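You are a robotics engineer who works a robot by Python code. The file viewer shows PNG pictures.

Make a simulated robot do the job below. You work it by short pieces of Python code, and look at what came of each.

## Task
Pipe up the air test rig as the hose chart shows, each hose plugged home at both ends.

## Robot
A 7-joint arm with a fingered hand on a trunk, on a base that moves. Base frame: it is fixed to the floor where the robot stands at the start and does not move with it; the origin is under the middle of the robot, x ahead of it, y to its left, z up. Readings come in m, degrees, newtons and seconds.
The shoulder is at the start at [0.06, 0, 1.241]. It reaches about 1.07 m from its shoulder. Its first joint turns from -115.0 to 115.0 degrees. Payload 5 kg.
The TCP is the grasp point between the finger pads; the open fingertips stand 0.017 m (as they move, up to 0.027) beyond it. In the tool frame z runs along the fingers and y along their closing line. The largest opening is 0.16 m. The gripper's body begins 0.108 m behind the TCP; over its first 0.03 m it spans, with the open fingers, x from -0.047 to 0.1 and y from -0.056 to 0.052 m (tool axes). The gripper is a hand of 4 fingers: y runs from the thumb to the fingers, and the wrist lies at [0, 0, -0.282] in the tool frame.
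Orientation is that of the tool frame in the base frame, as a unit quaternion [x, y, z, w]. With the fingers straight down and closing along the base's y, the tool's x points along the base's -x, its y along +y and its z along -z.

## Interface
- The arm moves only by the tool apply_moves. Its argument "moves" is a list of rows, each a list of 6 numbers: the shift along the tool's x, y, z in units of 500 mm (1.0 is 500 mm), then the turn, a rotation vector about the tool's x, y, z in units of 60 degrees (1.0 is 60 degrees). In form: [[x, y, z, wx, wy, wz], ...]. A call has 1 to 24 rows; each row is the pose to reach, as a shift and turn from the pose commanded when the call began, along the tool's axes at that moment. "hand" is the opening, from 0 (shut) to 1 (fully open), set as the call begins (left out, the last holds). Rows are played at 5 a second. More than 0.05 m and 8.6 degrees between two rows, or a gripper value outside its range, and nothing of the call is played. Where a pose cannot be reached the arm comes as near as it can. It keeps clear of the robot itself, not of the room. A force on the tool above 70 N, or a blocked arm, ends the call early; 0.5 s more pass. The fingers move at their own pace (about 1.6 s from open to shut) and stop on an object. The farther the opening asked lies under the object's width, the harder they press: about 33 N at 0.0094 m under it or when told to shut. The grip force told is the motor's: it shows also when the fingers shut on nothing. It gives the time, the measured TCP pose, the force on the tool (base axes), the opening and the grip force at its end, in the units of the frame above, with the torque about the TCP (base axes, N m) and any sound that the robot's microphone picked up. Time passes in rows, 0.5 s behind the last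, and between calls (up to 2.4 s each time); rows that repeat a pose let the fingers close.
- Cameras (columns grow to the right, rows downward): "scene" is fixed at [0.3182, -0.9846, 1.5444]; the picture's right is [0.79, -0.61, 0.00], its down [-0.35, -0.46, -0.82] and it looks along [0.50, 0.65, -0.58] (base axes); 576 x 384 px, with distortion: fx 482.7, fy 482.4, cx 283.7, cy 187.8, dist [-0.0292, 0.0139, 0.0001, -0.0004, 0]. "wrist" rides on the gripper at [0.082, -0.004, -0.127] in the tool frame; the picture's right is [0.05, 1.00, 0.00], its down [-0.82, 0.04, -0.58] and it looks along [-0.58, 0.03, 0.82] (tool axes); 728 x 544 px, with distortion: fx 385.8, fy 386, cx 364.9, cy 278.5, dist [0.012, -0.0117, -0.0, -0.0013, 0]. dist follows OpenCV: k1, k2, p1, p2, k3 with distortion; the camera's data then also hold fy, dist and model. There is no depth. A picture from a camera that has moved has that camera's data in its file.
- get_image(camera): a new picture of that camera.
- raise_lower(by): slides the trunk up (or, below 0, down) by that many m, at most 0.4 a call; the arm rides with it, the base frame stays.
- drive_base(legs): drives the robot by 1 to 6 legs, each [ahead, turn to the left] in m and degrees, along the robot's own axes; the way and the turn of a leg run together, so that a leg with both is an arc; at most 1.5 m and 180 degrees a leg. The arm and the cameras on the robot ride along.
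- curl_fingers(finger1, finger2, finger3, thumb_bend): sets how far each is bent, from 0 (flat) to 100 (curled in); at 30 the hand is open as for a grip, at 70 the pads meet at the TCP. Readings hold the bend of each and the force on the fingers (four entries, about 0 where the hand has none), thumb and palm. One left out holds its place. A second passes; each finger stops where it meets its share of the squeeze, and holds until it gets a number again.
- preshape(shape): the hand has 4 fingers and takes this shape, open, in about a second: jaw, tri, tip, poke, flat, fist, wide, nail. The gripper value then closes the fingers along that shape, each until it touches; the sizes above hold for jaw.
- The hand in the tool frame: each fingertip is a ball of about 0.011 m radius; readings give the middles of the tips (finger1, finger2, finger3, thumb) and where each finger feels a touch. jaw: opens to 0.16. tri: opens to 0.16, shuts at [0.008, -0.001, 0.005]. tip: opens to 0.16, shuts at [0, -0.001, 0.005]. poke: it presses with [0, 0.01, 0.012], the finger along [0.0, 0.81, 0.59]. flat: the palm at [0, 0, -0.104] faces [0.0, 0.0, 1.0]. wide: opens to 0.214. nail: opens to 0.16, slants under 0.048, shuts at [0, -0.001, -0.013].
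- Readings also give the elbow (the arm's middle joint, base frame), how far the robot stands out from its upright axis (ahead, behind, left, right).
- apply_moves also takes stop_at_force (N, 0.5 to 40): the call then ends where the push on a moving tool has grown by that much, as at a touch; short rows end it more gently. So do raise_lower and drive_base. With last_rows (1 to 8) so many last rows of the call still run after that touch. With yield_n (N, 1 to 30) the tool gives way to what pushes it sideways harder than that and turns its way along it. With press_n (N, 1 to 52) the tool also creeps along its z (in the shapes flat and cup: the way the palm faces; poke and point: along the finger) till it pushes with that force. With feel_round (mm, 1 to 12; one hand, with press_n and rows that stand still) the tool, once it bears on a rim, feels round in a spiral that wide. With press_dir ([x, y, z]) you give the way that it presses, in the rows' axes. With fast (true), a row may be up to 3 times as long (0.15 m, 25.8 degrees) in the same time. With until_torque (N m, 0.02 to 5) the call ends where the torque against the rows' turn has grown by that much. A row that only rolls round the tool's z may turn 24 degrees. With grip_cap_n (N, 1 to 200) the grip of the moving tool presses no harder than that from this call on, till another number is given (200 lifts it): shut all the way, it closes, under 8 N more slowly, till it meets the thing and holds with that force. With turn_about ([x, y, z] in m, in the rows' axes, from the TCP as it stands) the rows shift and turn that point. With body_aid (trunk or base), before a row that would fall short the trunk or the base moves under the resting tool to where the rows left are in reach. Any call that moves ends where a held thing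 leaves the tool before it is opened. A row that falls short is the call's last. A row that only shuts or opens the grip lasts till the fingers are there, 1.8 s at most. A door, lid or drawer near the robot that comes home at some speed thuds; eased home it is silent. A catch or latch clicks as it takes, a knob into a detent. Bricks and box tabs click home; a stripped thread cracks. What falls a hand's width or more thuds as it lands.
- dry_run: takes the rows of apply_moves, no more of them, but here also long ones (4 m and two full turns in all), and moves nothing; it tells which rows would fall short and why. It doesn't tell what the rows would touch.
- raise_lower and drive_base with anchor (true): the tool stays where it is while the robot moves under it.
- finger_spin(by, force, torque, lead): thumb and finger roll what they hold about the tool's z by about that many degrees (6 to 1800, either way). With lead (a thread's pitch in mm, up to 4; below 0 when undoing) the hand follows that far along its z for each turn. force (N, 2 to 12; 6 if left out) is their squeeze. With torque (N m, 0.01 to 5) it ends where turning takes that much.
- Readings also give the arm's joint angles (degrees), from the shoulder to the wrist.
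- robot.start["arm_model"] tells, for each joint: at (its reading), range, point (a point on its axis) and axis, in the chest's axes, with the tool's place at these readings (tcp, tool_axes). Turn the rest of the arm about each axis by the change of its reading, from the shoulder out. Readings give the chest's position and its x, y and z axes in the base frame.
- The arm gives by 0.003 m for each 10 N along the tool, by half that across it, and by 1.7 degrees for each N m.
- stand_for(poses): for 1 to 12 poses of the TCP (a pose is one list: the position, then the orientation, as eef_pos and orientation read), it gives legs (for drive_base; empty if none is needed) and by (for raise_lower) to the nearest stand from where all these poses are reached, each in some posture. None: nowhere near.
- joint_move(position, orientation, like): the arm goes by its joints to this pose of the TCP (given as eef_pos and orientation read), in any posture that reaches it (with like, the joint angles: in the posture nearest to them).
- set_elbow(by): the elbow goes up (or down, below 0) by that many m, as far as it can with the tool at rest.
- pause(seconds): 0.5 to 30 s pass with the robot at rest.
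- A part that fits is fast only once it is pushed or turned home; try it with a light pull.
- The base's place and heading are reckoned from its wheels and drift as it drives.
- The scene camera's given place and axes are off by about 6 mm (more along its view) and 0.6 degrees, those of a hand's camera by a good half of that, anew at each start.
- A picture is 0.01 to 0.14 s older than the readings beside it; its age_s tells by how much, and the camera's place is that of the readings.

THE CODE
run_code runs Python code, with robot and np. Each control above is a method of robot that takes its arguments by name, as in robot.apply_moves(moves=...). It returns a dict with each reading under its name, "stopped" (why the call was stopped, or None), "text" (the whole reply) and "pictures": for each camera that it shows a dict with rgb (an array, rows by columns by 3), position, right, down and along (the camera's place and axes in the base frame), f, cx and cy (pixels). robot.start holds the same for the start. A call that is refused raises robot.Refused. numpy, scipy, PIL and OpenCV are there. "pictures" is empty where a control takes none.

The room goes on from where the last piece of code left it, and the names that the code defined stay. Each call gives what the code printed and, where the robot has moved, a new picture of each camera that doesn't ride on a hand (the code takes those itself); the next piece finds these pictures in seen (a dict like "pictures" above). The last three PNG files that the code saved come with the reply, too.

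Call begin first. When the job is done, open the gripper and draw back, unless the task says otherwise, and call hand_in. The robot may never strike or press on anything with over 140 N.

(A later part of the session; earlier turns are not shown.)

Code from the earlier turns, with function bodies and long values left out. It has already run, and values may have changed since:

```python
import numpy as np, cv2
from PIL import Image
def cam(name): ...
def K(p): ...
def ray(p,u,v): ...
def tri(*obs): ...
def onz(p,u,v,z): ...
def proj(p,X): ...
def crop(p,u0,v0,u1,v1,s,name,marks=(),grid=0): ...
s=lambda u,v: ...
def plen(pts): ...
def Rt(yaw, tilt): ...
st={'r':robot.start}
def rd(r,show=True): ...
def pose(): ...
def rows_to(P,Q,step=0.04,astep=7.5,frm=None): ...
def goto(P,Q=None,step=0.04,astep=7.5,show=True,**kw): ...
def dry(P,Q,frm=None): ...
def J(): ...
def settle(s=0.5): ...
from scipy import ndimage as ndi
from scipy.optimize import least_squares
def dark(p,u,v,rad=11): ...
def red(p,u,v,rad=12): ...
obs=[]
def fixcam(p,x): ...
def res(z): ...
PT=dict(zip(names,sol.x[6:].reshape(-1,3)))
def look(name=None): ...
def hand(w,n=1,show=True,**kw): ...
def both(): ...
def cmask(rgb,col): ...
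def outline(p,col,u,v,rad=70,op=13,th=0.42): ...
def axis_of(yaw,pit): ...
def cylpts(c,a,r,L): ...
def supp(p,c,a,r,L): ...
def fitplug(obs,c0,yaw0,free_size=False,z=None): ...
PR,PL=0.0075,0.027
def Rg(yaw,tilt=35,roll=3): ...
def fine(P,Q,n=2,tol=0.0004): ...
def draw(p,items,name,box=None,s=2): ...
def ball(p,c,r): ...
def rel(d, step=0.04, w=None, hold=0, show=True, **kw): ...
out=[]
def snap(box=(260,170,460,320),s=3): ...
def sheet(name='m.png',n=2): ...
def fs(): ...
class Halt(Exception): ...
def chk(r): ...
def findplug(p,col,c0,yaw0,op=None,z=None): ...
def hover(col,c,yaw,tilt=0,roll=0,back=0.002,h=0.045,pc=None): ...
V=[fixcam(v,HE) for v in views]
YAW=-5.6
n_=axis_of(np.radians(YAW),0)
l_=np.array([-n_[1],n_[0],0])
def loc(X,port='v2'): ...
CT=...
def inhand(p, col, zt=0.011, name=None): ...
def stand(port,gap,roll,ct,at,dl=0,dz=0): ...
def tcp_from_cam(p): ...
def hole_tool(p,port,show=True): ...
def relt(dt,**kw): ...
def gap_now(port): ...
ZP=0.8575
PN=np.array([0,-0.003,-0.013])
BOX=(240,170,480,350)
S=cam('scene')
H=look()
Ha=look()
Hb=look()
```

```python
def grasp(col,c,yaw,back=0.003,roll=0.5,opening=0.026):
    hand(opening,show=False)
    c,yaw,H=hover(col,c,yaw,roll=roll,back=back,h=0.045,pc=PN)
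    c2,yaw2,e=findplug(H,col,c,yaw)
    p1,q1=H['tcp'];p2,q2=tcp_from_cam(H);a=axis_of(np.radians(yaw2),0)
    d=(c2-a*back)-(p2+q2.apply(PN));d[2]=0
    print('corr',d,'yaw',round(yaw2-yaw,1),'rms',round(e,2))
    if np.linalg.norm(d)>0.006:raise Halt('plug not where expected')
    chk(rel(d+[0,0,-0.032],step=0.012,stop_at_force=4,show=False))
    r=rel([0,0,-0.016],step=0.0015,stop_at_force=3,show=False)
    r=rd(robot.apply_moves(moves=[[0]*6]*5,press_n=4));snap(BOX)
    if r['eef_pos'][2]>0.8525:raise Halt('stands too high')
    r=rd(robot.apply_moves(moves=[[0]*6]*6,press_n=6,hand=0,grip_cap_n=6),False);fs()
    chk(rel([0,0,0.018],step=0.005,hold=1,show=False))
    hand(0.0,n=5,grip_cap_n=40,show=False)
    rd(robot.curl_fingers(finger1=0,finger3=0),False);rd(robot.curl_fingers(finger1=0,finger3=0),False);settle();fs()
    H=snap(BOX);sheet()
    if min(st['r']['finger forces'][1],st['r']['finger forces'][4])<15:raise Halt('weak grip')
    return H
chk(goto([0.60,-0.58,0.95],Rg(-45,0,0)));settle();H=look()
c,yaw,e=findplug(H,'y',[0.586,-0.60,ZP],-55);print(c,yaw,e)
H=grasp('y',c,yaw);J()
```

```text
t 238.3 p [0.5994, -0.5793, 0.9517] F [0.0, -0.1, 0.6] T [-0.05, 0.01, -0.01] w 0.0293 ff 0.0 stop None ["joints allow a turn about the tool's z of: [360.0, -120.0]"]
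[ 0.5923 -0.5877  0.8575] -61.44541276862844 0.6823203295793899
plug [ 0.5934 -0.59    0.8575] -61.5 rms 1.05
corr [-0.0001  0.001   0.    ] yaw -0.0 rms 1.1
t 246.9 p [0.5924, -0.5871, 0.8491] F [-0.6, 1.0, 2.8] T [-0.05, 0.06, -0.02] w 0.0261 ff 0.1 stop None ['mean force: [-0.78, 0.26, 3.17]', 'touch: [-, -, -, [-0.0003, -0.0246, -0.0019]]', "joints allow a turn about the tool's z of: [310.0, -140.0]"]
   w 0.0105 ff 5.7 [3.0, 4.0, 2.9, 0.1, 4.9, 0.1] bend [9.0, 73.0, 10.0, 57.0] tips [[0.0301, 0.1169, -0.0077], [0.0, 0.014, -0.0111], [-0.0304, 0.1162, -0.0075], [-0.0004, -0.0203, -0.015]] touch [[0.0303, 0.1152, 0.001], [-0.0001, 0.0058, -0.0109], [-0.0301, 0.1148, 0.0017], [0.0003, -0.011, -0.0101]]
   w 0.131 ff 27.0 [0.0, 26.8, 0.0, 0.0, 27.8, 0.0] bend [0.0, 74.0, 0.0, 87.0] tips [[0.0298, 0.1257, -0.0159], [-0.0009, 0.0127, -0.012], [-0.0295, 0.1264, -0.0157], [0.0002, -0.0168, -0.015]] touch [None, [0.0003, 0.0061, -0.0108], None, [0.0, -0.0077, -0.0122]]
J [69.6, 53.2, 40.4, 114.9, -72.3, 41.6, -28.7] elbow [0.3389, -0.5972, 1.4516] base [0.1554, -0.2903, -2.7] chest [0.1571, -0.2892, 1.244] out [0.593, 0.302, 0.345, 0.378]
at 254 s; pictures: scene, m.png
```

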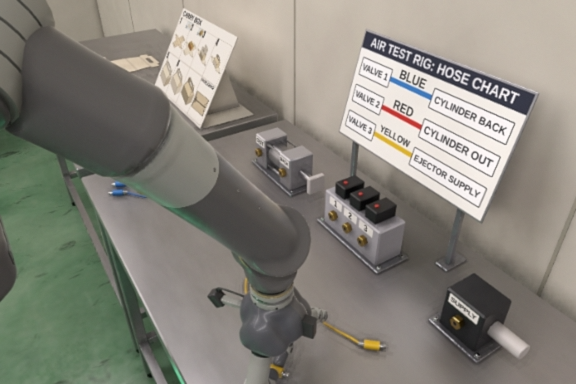

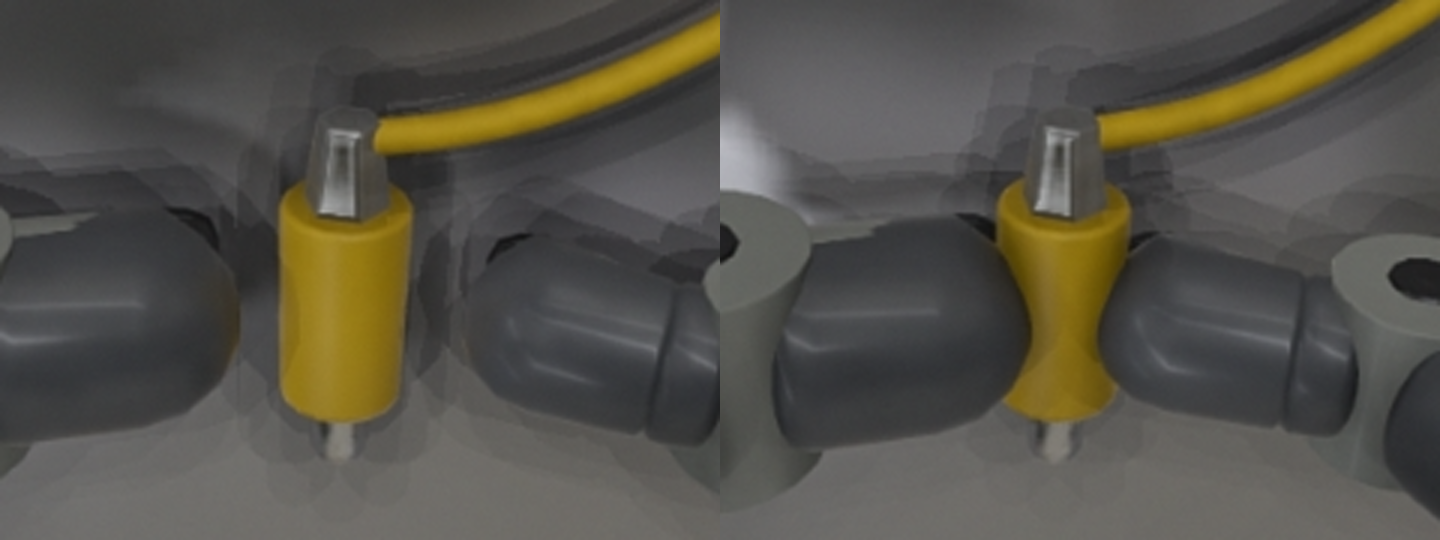

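```python
def inhand(p,col,zt=-0.009,name=None):
    m=cmask(p['rgb'],col);s=4
    u0,v0,u1,v1=322,205,392,330
    mm=cv2.resize(m[v0:v1,u0:u1],None,fx=s,fy=s,interpolation=cv2.INTER_CUBIC)>0.5
    mm=cv2.morphologyEx(mm.astype(np.uint8),cv2.MORPH_OPEN,np.ones((5,5),np.uint8))
    lab,n=ndi.label(mm);k=lab[(272-v0)*s,(354-u0)*s] or np.bincount(lab.ravel())[1:].argmax()+1
    pts=np.argwhere(lab==k)[:,::-1];pts=(pts+.5)/s-.5+[u0,v0]
    vmax=pts[:,1].max();vmin=pts[:,1].min()
    fr=pts[pts[:,1]>vmax-4];uf=(fr[:,0].min()+fr[:,0].max())/2
    re=pts[(pts[:,1]>vmin+8)&(pts[:,1]<vmin+14)];ur=(re[:,0].min()+re[:,0].max())/2;wr=re[:,0].max()-re[:,0].min()
    def f(x):
        P=proj(CT,cylpts(np.array([x[0],x[1],zt]),axis_of(np.pi+x[2],0),PR,PL-0.001))
        F=P[:40];B=P[40:]
        return [F[:,1].max()-vmax,F[:,0].mean()-uf,B[:,0].mean()-ur]
    so=least_squares(f,[0,-0.003,0],x_scale=[.001,.001,.03])
    c=np.array([so.x[0],so.x[1],zt]);a=axis_of(np.pi+so.x[2],0)
    if name:
        q=dict(CT);q['rgb']=p['rgb'];draw(q,[(cylpts(c,a,PR,PL-0.001),(0,255,0)),(cylpts(c+a*(PL/2+0.005),a,0.0035,0.010),(255,0,255))],name,box=(305,195,405,340),s=6)
    print('in hand',c,'yaw',round(np.degrees(so.x[2]),1),'vmin,vmax,w',round(vmin,1),round(vmax,1),round(wr,1))
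    return c,a
ct,at=inhand(H,'y',name='i.png')
chk(goto([0.62,-0.54,1.0],step=0.02));chk(goto([0.66,-0.50,1.12],Rg(-45,0,0),step=0.02));settle();S=cam('scene');Image.fromarray(S['rgb']).save('s.png')
chk(goto([0.72,-0.68,1.02],Rg(-20,0,0),step=0.015))
P,Q=stand('sup',0.05,-5,ct,at);chk(goto(P,Q,step=0.015));settle();fs();J()
H=look();draw(H,[(np.array([PT['sup']]),(0,255,0))],'h.png',s=1);inhand(H,'y')
```

```text
in hand [-0.0017 -0.0032 -0.009 ] yaw -0.4 vmin,vmax,w 230.1 310.1 44.5
t 255.7 p [0.6182, -0.5386, 0.9976] F [0.2, -0.3, -0.5] T [-0.02, -0.04, 0.0] w 0.131 ff 26.7 stop None ['touch: [-, [-0.0007, 0.0063, -0.0105], -, [-0.0001, -0.0078, -0.0122]]', "joints allow a turn about the tool's z of: [350.0, -140.0]"]
t 257.5 p [0.6603, -0.501, 1.1229] F [1.1, 0.4, -1.4] T [-0.03, 0.01, 0.0] w 0.131 ff 27.0 stop None ['touch: [-, [0.0003, 0.0066, -0.0101], -, [-0.0005, -0.0082, -0.0117]]', "joints allow a turn about the tool's z of: [250.0, -120.0]"]
t 261.5 p [0.7216, -0.6783, 1.0195] F [0.2, -0.6, 0.0] T [-0.05, 0.04, -0.02] w 0.1309 ff 27.1 stop None ['touch: [-, [-0.0002, 0.0063, -0.0106], -, [-0.0006, -0.0081, -0.012]]', "joints allow a turn about the tool's z of: [360.0, -70.0]"]
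t 264.2 p [0.7984, -0.7121, 0.8907] F [-0.2, -0.3, 0.0] T [0.03, -0.01, 0.0] w 0.1309 ff 27.2 stop None ['touch: [-, [-0.0005, 0.0054, -0.0104], -, [0.0005, -0.0078, -0.0123]]', "joints allow a turn about the tool's z of: [340.0, -60.0]"]
   w 0.1309 ff 27.3 [0.0, 26.2, 0.0, 0.2, 27.3, 0.0] bend [0.0, 74.0, 0.0, 87.0] tips [[0.0298, 0.1257, -0.0159], [-0.0009, 0.0127, -0.012], [-0.0295, 0.1264, -0.0157], [0.0002, -0.0168, -0.015]] touch [None, [-0.0002, 0.0059, -0.0097], None, [-0.0001, -0.0075, -0.0116]]
J [53.6, 73.1, 45.9, 62.9, -76.9, 73.2, -111.9] elbow [0.4502, -0.5917, 1.3327] base [0.1554, -0.2903, -2.7] chest [0.1578, -0.2881, 1.2448] out [0.722, 0.302, 0.345, 0.473]
in hand [-0.0016 -0.0031 -0.009 ] yaw -1.4 vmin,vmax,w 230.1 309.9 45.5
at 265 s; pictures: scene, i.png, s.png, h.png
```

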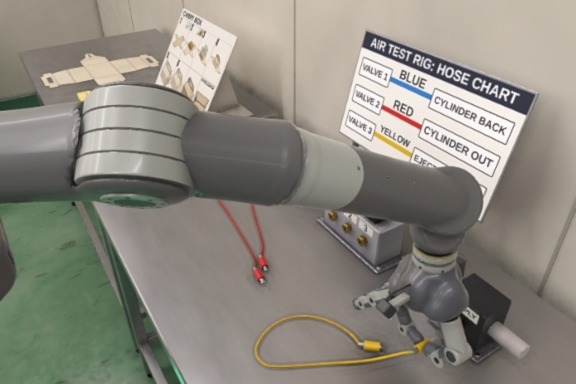

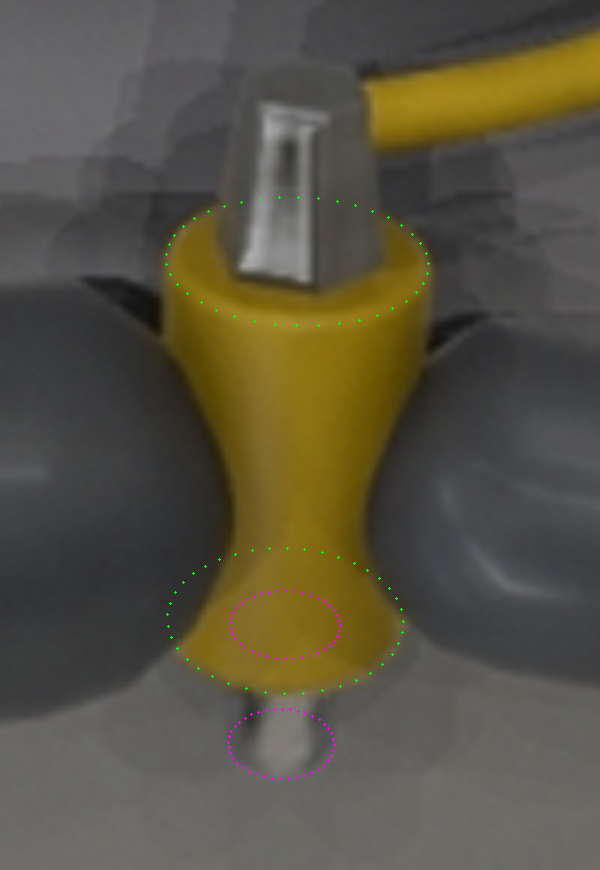

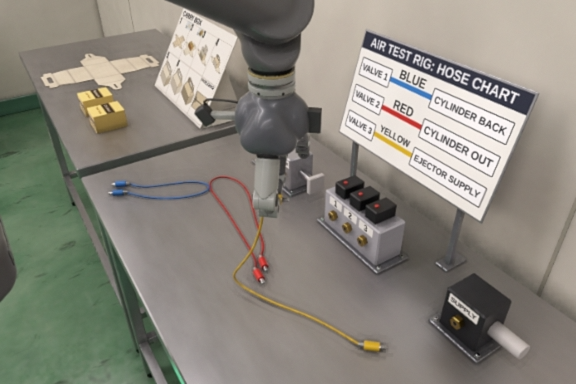

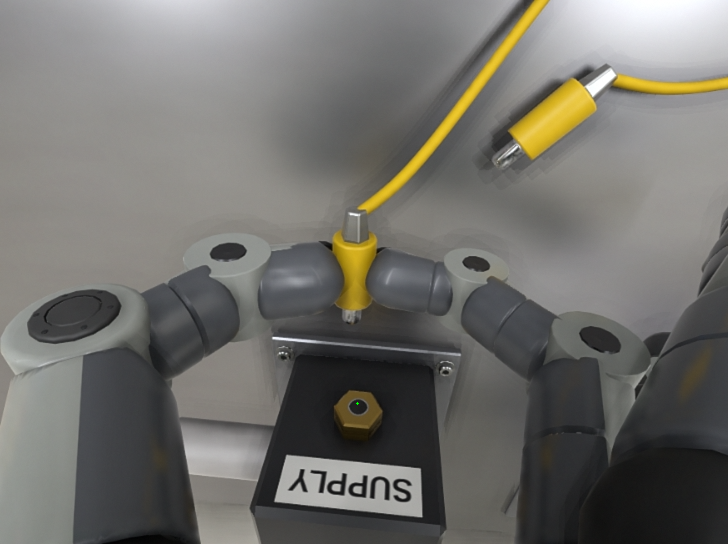

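```python
e1=onz(H,272,337,0.8585);e2=onz(H,462,352,0.8585);d=e2-e1;print('ejector yaw',np.degrees(np.arctan2(-d[0],d[1])))
def holepx(p,port):return dark(p,*proj(p,PT[port])[0],rad=16)[0]
ob=[(H,*holepx(H,'sup'))]
P,Q=stand('sup',0.015,-5,ct,at);chk(goto(P,Q,step=0.01,stop_at_force=4));settle()
H=snap((300,200,420,380),4);ob.append((H,*holepx(H,'sup')))
old=[(V[i],*c) for i,n,c in obs if n=='sup']
print('new',tri(*ob),'all',tri(*(ob+old)),'old',PT['sup'])
print([onz(*o,0.902) for o in ob+old])
ct,at=inhand(H,'y');X=hole_tool(H,'sup');sheet()
```

```text
ejector yaw -5.098767804086067
t 266.6 p [0.8363, -0.708, 0.8913] F [-0.1, -0.3, -0.2] T [0.01, 0.0, -0.02] w 0.1309 ff 27.1 stop None ['touch: [-, [0.0007, 0.0052, -0.0102], -, [-0.0007, -0.0081, -0.0123]]', "joints allow a turn about the tool's z of: [300.0, -50.0]"]
new (array([ 0.8747, -0.7169,  0.9029]), [0.0005, 0.0005]) all (array([ 0.8763, -0.7172,  0.9005]), [0.001, 0.0008, 0.0003, 0.0012, 0.0002]) old [ 0.8757 -0.7171  0.9004]
[array([ 0.8758, -0.7165,  0.902 ]), array([ 0.8757, -0.7175,  0.902 ]), array([ 0.873, -0.717,  0.902]), array([ 0.8731, -0.7158,  0.902 ]), array([ 0.8744, -0.7179,  0.902 ])]
in hand [-0.0021 -0.0031 -0.009 ] yaw -1.0 vmin,vmax,w 230.1 310.9 46.0
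hole px [344.9 346.3] pred [346.4 343.5] tool pred [-0.0396 -0.0051 -0.0091] on ray [-0.0401 -0.0053 -0.0096]
at 267 s; pictures: scene, m.png
```

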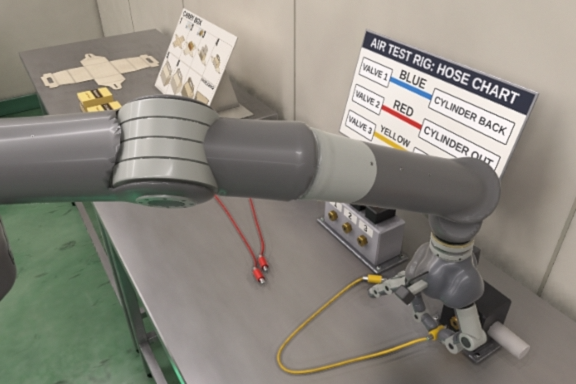

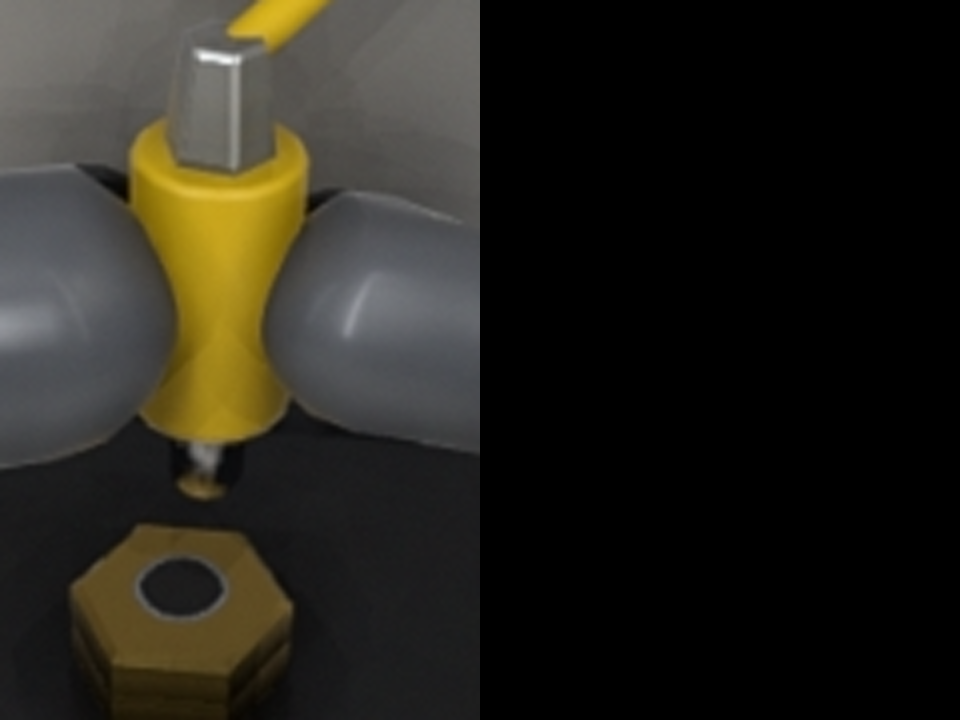

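```python
PT['sup']=np.array([0.8755,-0.7171,0.9017]);NL=0.0235
def mf(s=0.6):
    r=settle(s);l=[x for x in r['text'].split('\n') if x.startswith('mean force')][0]
    F=np.array(eval(l.split(':')[1]));return np.array([F@n_,F@l_,F[2]])
def grip_ok():
    f=st['r']['finger forces']
    if min(f[1],f[4])<8:raise Halt('grip lost')
B2=(310,200,410,360)
chk(relt([-0.009,-0.0024,-0.0011],step=0.004,stop_at_force=3));settle()
H=snap(B2,4);X=hole_tool(H,'sup');ct,at=inhand(H,'y');print('tip',ct+at*NL,'gap',gap_now('sup'),mf())
sheet()
```

```text
t 268.4 p [0.845, -0.7123, 0.8934] F [0.4, -0.7, 0.4] T [0.0, 0.01, 0.01] w 0.1309 ff 26.0 stop None ['touch: [-, [0.0002, 0.0054, -0.0109], -, [-0.0004, -0.0074, -0.0119]]', "joints allow a turn about the tool's z of: [300.0, -50.0]"]
hole px [351.4 328.5] pred [350.1 328.7] tool pred [-0.0306 -0.0027 -0.0087] on ray [-0.0307 -0.0029 -0.0089]
in hand [-0.0024 -0.0031 -0.009 ] yaw -0.9 vmin,vmax,w 230.1 311.6 46.2
tip [-0.0259 -0.0027 -0.009 ] gap 0.004998439753608496 [-0.1106 -0.1013 -0.25  ]
at 270 s; pictures: scene, m.png
```

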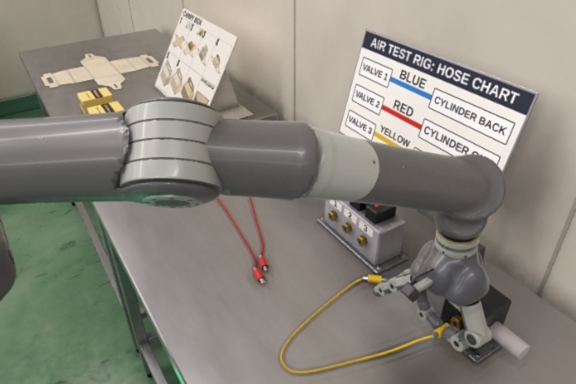

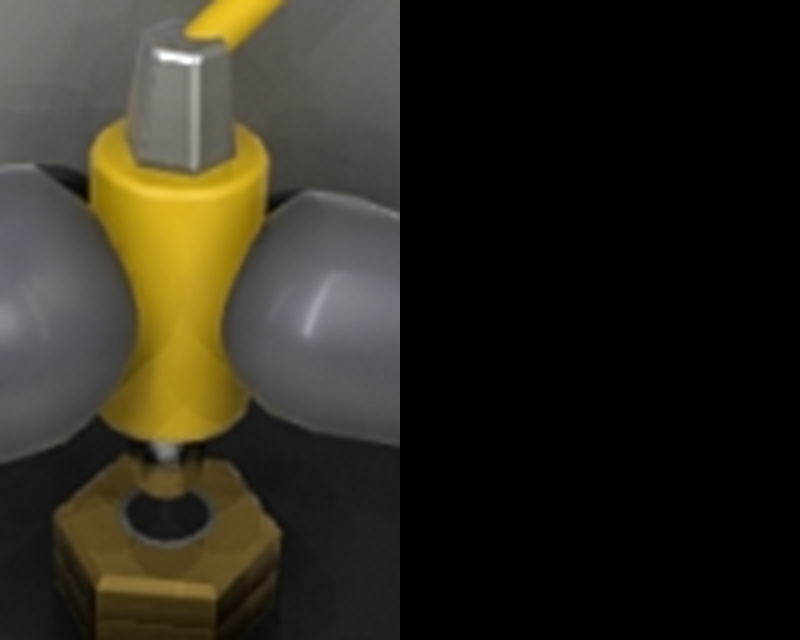

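```python
def sounds(r):return [l for l in r['text'].split('\n') if any(k in l.lower() for k in('sound','click','thud','heard'))]
def feed(port,steps,lim,pics=True):
    for i,s in enumerate(steps):
        r=rel(n_*s,show=False,hold=1);snd=sounds(r);F=mf();snd+=sounds(st['r'])
        t=st['r'].get('touch')
        print('gap %.4f'%gap_now(port),'F',F.round(1),'ff',st['r']['finger forces'][1],st['r']['finger forces'][4],t and (t[1],t[3]),snd,r['stopped'] or '')
        if pics:snap(B2,3)
        grip_ok()
        if np.linalg.norm(F)>lim or snd:break
feed('sup',[0.003,0.002,0.001,0.001,0.001,0.001,0.001,0.001],2.0);sheet(n=4)
```

```text
gap 0.0018 F [ 0.2  0.1 -0.3] ff 26.1 27.3 ([-0.0001, 0.006, -0.01], [0.0, -0.0077, -0.0117]) [] 
gap -0.0004 F [-0.2 -0.2 -0.2] ff 26.2 27.3 ([-0.0002, 0.0059, -0.0101], [0.0001, -0.0081, -0.0123]) [] 
gap -0.0004 F [ 0.1 -0.3 -0.1] ff 26.1 27.3 ([0.0001, 0.0065, -0.0099], [-0.0002, -0.0084, -0.0127]) [] 
gap -0.0011 F [-0.1 -0.2 -0.7] ff 26.2 27.1 ([0.0007, 0.0067, -0.0097], [-0.0002, -0.0077, -0.0115]) [] 
gap -0.0022 F [-0.7  0.7 -0.9] ff 26.4 26.1 ([-0.0011, 0.0051, -0.0102], [0.0006, -0.0085, -0.0113]) [] 
gap -0.0025 F [-2.3  1.6 -0.6] ff 27.1 26.0 ([0.0002, 0.0054, -0.0096], [-0.0002, -0.0081, -0.0123]) []
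at 277 s; pictures: scene, m.png
```

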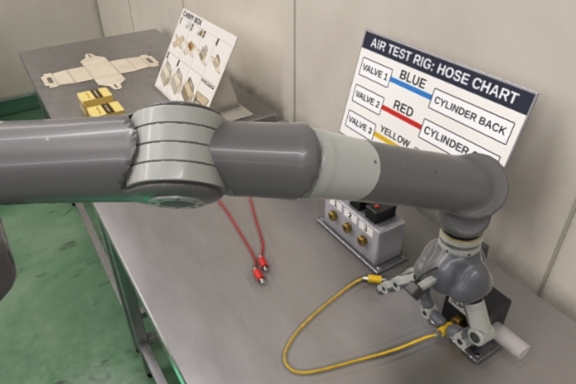

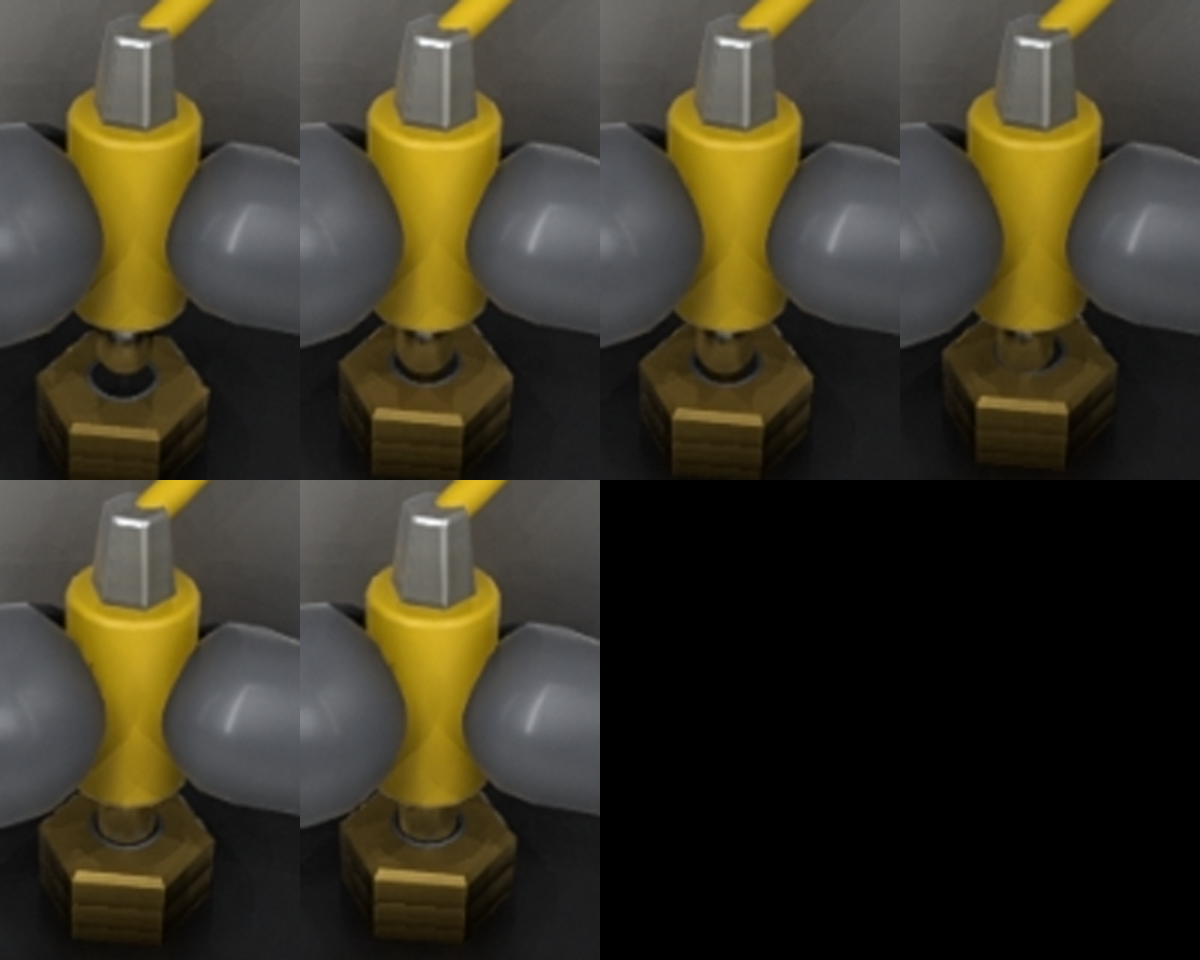

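```python
rel(l_*0.0008+[0,0,-0.0007],show=False,hold=1);print(mf());snap(B2,3)
def feed(port,steps,lim,gain=0.0003):
    F=mf()
    for i,s in enumerate(steps):
        lat=np.clip(np.where(np.abs(F[1:])>0.5,F[1:]*gain,0),-0.0006,0.0006)
        r=rel(n_*s+l_*lat[0]+[0,0,lat[1]],show=False,hold=1);snd=sounds(r);F=mf();snd+=sounds(st['r'])
        t=st['r'].get('touch')
        print('gap %.4f'%gap_now(port),'F',F.round(1),'ff',st['r']['finger forces'][1],st['r']['finger forces'][4],t and (t[1],t[3]),snd,r['stopped'] or '')
        snap(B2,3)
        grip_ok()
        if np.linalg.norm(F)>lim or snd:break
try:feed('sup',[0.001]*7,7.0)
finally:sheet(n=4)
```

```text
[-1.9075 -0.0162  0.16  ]
gap -0.0025 F [-1.4 -0.1  0.2] ff 26.5 27.0 ([0.0004, 0.0059, -0.0098], [-0.0003, -0.0079, -0.0121]) [] 
gap -0.0037 F [-3.3  0.1  0.6] ff 26.6 27.1 ([0.0, 0.0056, -0.0101], [-0.0002, -0.0078, -0.012]) [] 
gap -0.0060 F [-4.4 -0.4  0.6] ff 26.4 27.4 ([0.0001, 0.0054, -0.0107], [0.0006, -0.0078, -0.0118]) [] 
gap -0.0061 F [-4.1 -0.5  0.1] ff 26.1 27.4 ([-0.0002, 0.0062, -0.01], [-0.0001, -0.0076, -0.0119]) [] 
gap -0.0061 F [-4.2 -0.4  0.1] ff 26.2 27.4 ([-0.0007, 0.0063, -0.0098], [-0.0001, -0.008, -0.0123]) [] 
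gap -0.0062 F [-7.3 -0.3  0.9] ff 26.5 27.4 ([0.0003, 0.0063, -0.0099], [-0.0001, -0.0075, -0.0116]) []
at 285 s; pictures: scene, m.png
```

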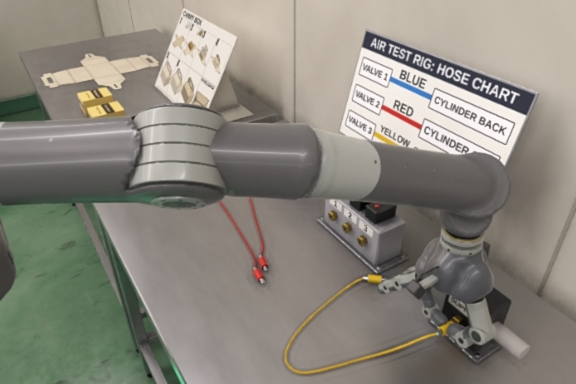

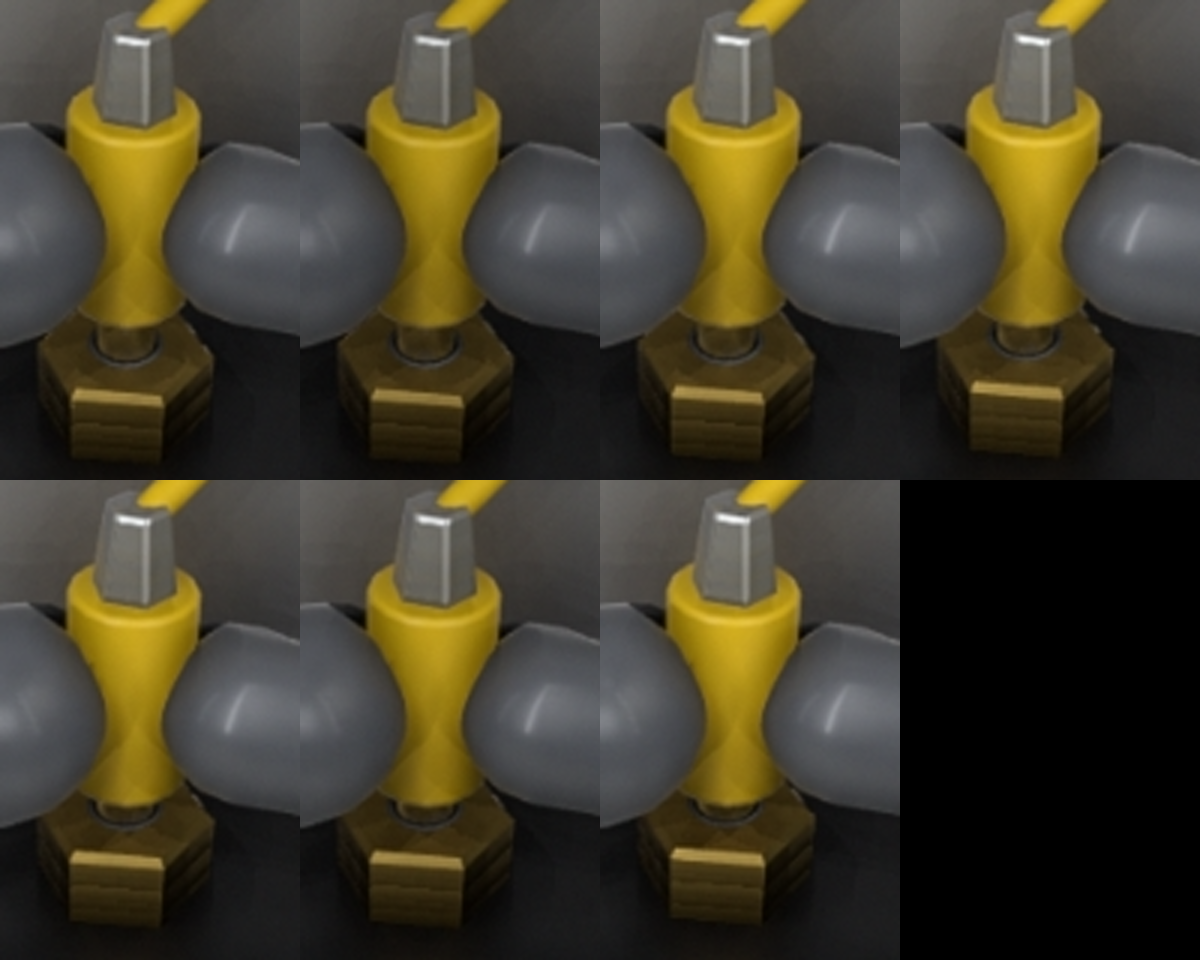

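```python
try:feed('sup',[0.001]*8,18.0)
finally:sheet(n=4)
print(st['r']['text'])
```

```text
gap -0.0073 F [-8.3 -0.2  0.5] ff 26.4 26.8 ([-0.0004, 0.0062, -0.0098], [-0.0003, -0.0083, -0.0122]) [] 
gap -0.0078 F [-10.   -0.7   0. ] ff 26.0 27.2 ([-0.0001, 0.0062, -0.0107], [0.0001, -0.0083, -0.0118]) [] 
gap -0.0085 F [-12.1   0.1   1. ] ff 26.4 27.3 ([0.0001, 0.0054, -0.0099], [-0.0009, -0.0078, -0.0123]) [] 
gap -0.0089 F [-14.7   1.2   0.9] ff 26.8 26.5 ([-0.0006, 0.0066, -0.0104], [-0.0004, -0.0089, -0.0121]) [] 
gap -0.0093 F [-16.7   1.8   0.6] ff 27.4 26.0 ([0.0003, 0.0057, -0.0089], [-0.0004, -0.0074, -0.0121]) [] 
gap -0.0103 F [-11.6   0.6  -0.8] ff 26.5 26.6 ([-0.0002, 0.0052, -0.0107], [0.0, -0.0078, -0.0126]) [] 
gap -0.0122 F [-12.6  -0.   -0.6] ff 26.3 26.5 ([0.0002, 0.0059, -0.0101], [-0.0001, -0.0079, -0.0124]) ['heard: snap'] 
time: 293.7
eef_pos: [0.8623, -0.7116, 0.8933]
orientation: [0.054, 0.998, -0.04, -0.002]
force: [-12.4, 1.6, 0.0]
mean force: [-12.57, 1.22, -0.6]
ft_torque: [-0.04, -0.12, 0.01]
grip_width: 0.1306
finger_force: 27.2
shape: fingers
bend: [0.0, 74.0, 0.0, 87.0]
finger forces: [0.1, 26.3, 0.1, 0.1, 26.5, 0.0]
fingertips: [[0.0298, 0.1257, -0.0159], [-0.0005, 0.0116, -0.0121], [-0.0295, 0.1264, -0.0157], [0.0002, -0.0168, -0.015]]
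touch: [-, [0.0002, 0.0059, -0.0101], -, [-0.0001, -0.0079, -0.0124]]
joint angles: [41.5, 81.7, 43.4, 37.1, -74.7, 83.7, -124.8]
elbow: [0.5099, -0.5395, 1.2718]
trunk travel left (down, up): [-0.853, 0.137]
robot x, y, heading: [0.1554, -0.2903, -2.8]
stands out: [0.793, 0.302, 0.345, 0.471]
chest position: [0.157, -0.2883, 1.2438]
chest axes: [[0.9988, -0.0497, 0.0008], [0.0497, 0.9988, 0.0001], [-0.0008, 0.0, 1.0]]
at 294 s; pictures: scene, m.png
```

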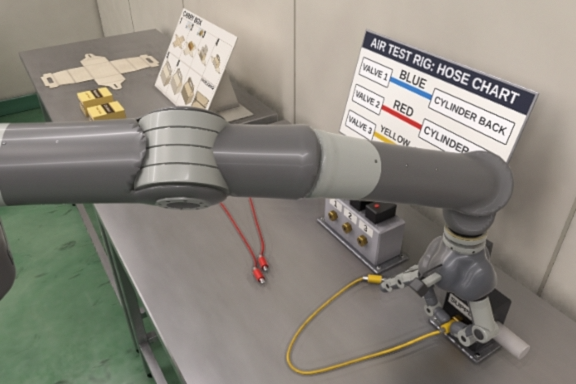

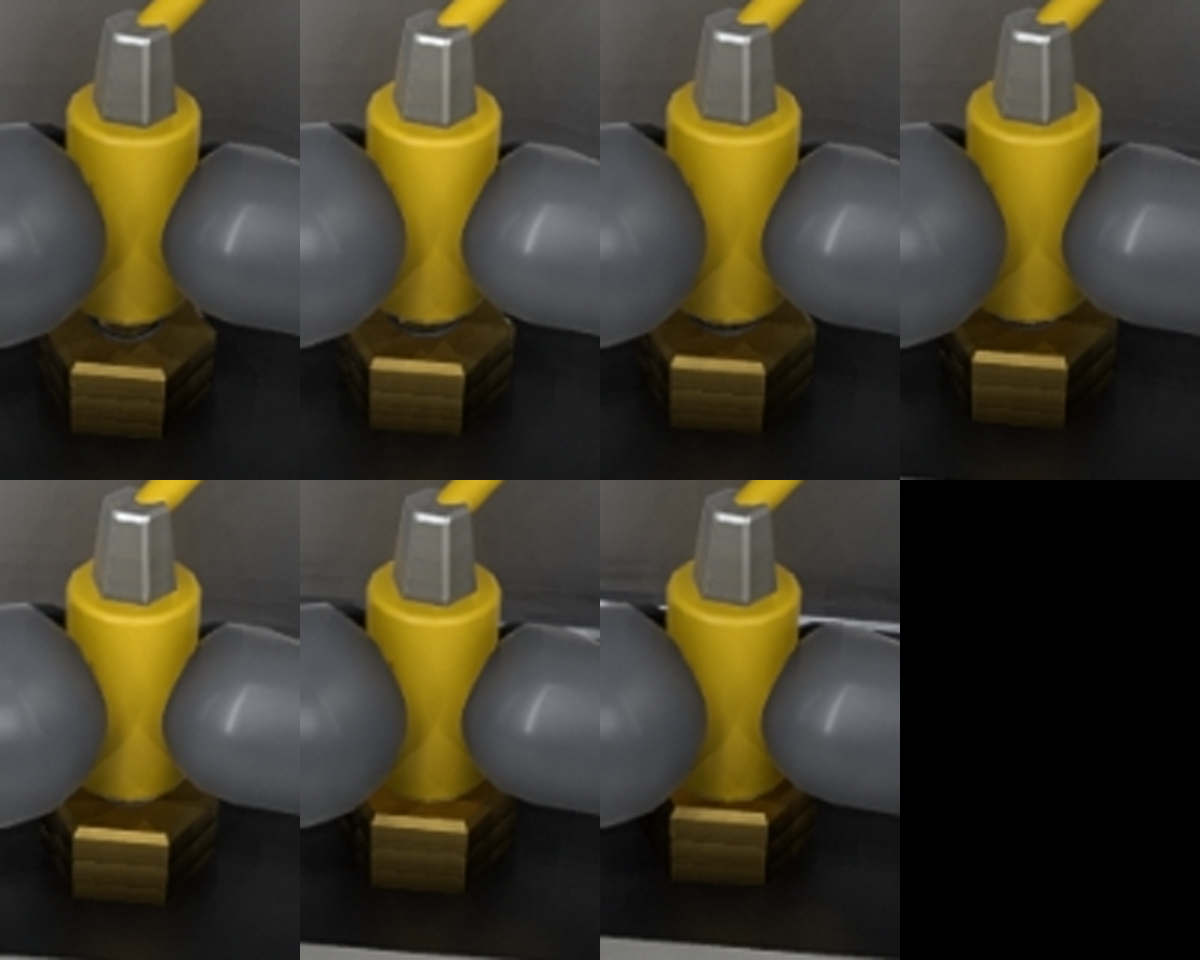

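```python
def tug(port,pull=6):
    for i in range(12):
        F=mf()
        if F[0]>pull:break
        s=-0.002 if F[0]<-5 else -0.001
        r=rel(n_*s,show=False,hold=1);grip_ok()
        if sounds(r):print(sounds(r))
    print('pull: gap %.4f'%gap_now(port),'F',F.round(1));snap(B2,3)
    for i in range(5):
        F=mf()
        if abs(F[0])<2:break
        rel(n_*float(np.clip(F[0]*0.0003,-0.002,0.002)),show=False,hold=1)
    print('rest: gap %.4f'%gap_now(port),'F',F.round(1));snap(B2,3)
try:
    feed('sup',[0.001]*2,15.0);tug('sup')
finally:sheet(n=4)
```

```text
gap -0.0126 F [-14.8  -0.4  -0.5] ff 25.9 26.8 ([0.0004, 0.0062, -0.0086], [-0.0002, -0.0076, -0.0111]) [] 
gap -0.0136 F [-18.8   0.6  -0.7] ff 26.4 26.1 ([0.0005, 0.0056, -0.0099], [-0.0001, -0.0078, -0.0124]) [] 
pull: gap -0.0111 F [ 6.6 -2.6  0.3]
rest: gap -0.0114 F [-1.5 -2.1  0.6]
at 308 s; pictures: scene, m.png
```

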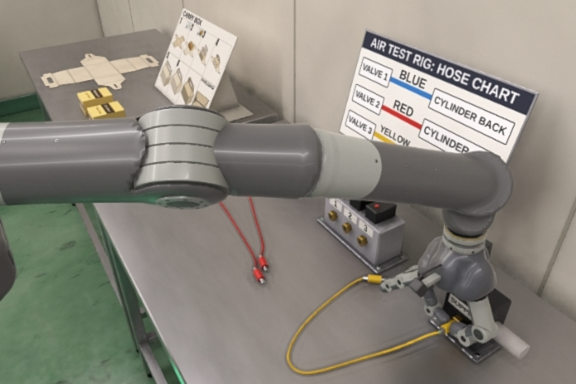

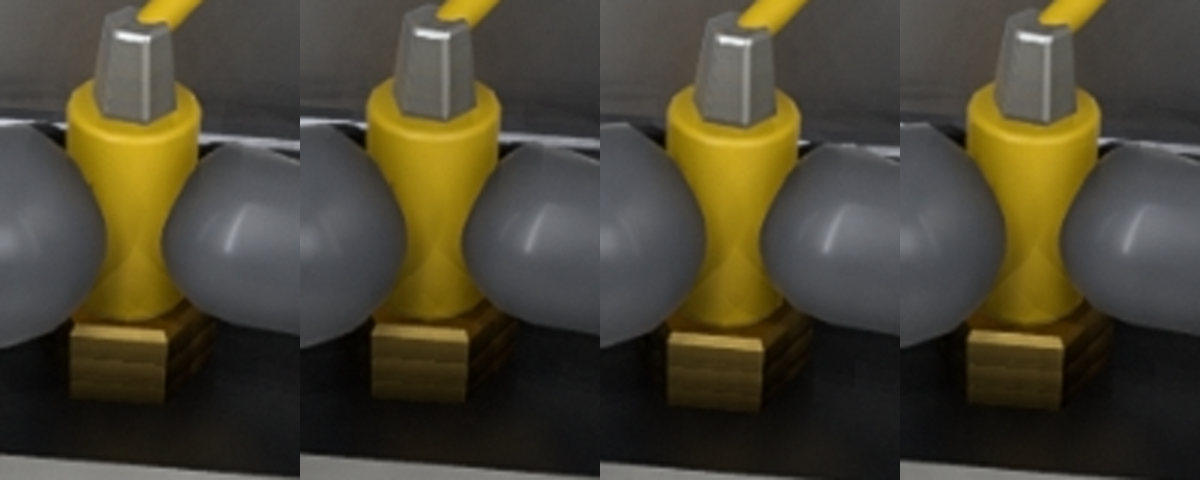

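```python
hand(0.028);snap(B2,3)
chk(relt([0.004,0,-0.035],step=0.008,stop_at_force=4));chk(rel(-n_*0.03+[0,0,0.04],step=0.02));settle()
H=snap(B2,3);out.clear();draw(H,[],'h.png')
```

```text
t 309.1 p [0.8623, -0.7106, 0.8934] F [0.2, 0.5, -0.5] T [-0.03, -0.03, -0.01] w 0.0277 ff 0.0 stop None ['mean force: [-0.72, -0.6, 0.78]', "joints allow a turn about the tool's z of: [300.0, -40.0]"]
  tips [[0.0306, 0.1242, -0.0155], [0.0002, 0.0247, -0.0112], [-0.03, 0.1253, -0.0143], [-0.0006, -0.0271, -0.0142]] bend [1.0, 68.0, 1.0, 53.0] ff [0.1, 0.0, 0.1, 0.1, 0.0, 0.0]
t 310.8 p [0.8596, -0.7073, 0.9291] F [-0.3, -0.3, -0.4] T [-0.03, -0.03, 0.07] w 0.0278 ff 0.1 stop None ["joints allow a turn about the tool's z of: [300.0, -50.0]"]
t 311.9 p [0.8302, -0.7027, 0.9662] F [0.3, 0.1, 0.6] T [-0.02, 0.03, 0.02] w 0.0278 ff 0.2 stop None ["joints allow a turn about the tool's z of: [300.0, -50.0]"]
at 312 s; pictures: scene, h.png
```

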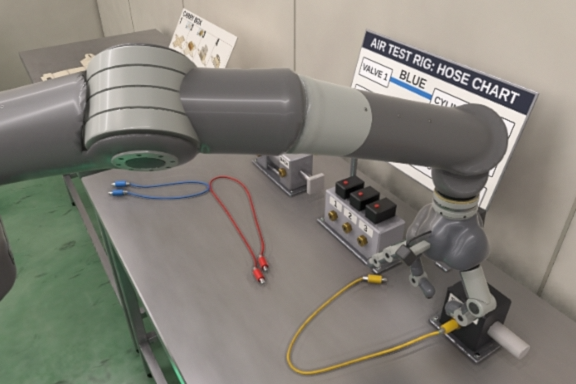

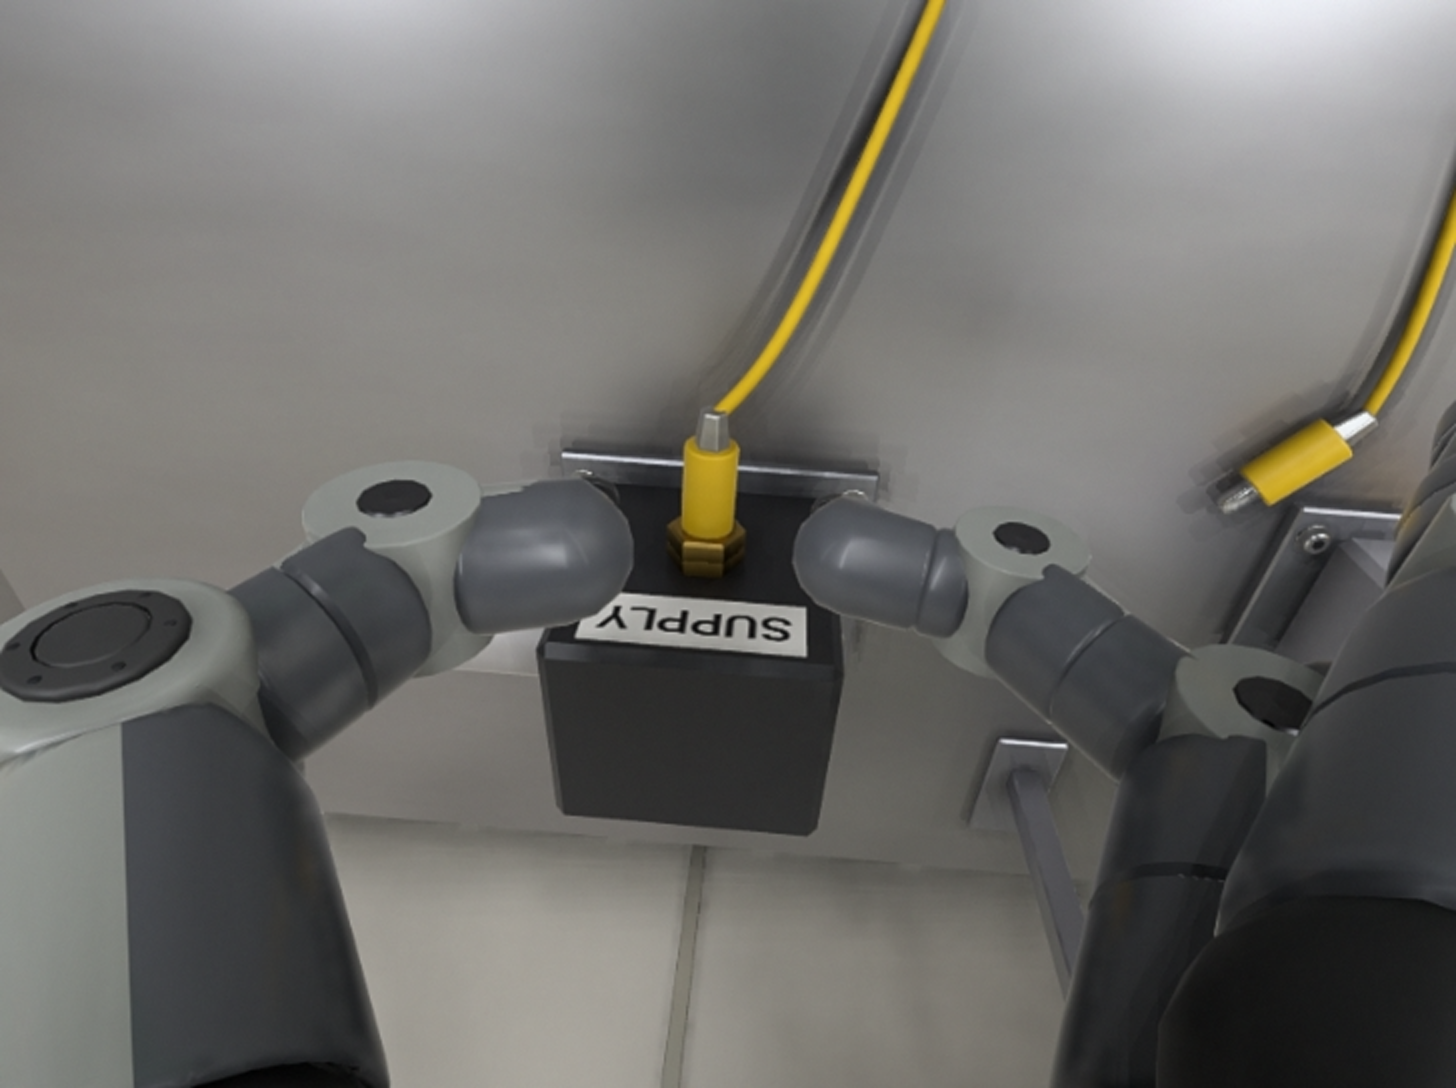

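```python
chk(goto([0.72,-0.50,1.0],Rg(-40,0,0)))
rd(robot.preshape(shape='tip'),False);hand(0.10,show=False)
chk(goto([0.70,-0.40,0.94],Rg(-105,-10,0)));settle();J()
H=look();draw(H,[],'h.png')
r1=findplug(H,'r',[0.69,-0.39,ZP],-100);r2=findplug(H,'r',[0.72,-0.36,ZP],-115);print(r1,r2)
```

```text
t 314.0 p [0.7182, -0.5019, 0.9991] F [0.1, 0.0, 0.3] T [0.03, -0.01, -0.01] w 0.0278 ff 0.0 stop None ["joints allow a turn about the tool's z of: [360.0, -120.0]"]
t 319.1 p [0.7013, -0.4017, 0.942] F [-0.6, -0.5, 0.1] T [0.03, 0.01, -0.05] w 0.1006 ff 0.1 stop None ["joints allow a turn about the tool's z of: [290.0, -200.0]"]
J [56.6, 49.6, 51.4, 113.1, -56.0, 46.9, 19.1] elbow [0.4026, -0.5429, 1.4755] base [0.1554, -0.2903, -2.7] chest [0.1571, -0.2887, 1.2439] out [0.693, 0.302, 0.345, 0.345]
(array([ 0.7011, -0.3832,  0.8575]), np.float64(-103.24392593014842), np.float64(1.2298774863646686)) (array([ 0.7292, -0.3596,  0.8575]), np.float64(-109.91024668216622), np.float64(1.2462987344443006))
at 320 s; pictures: scene, h.png
```

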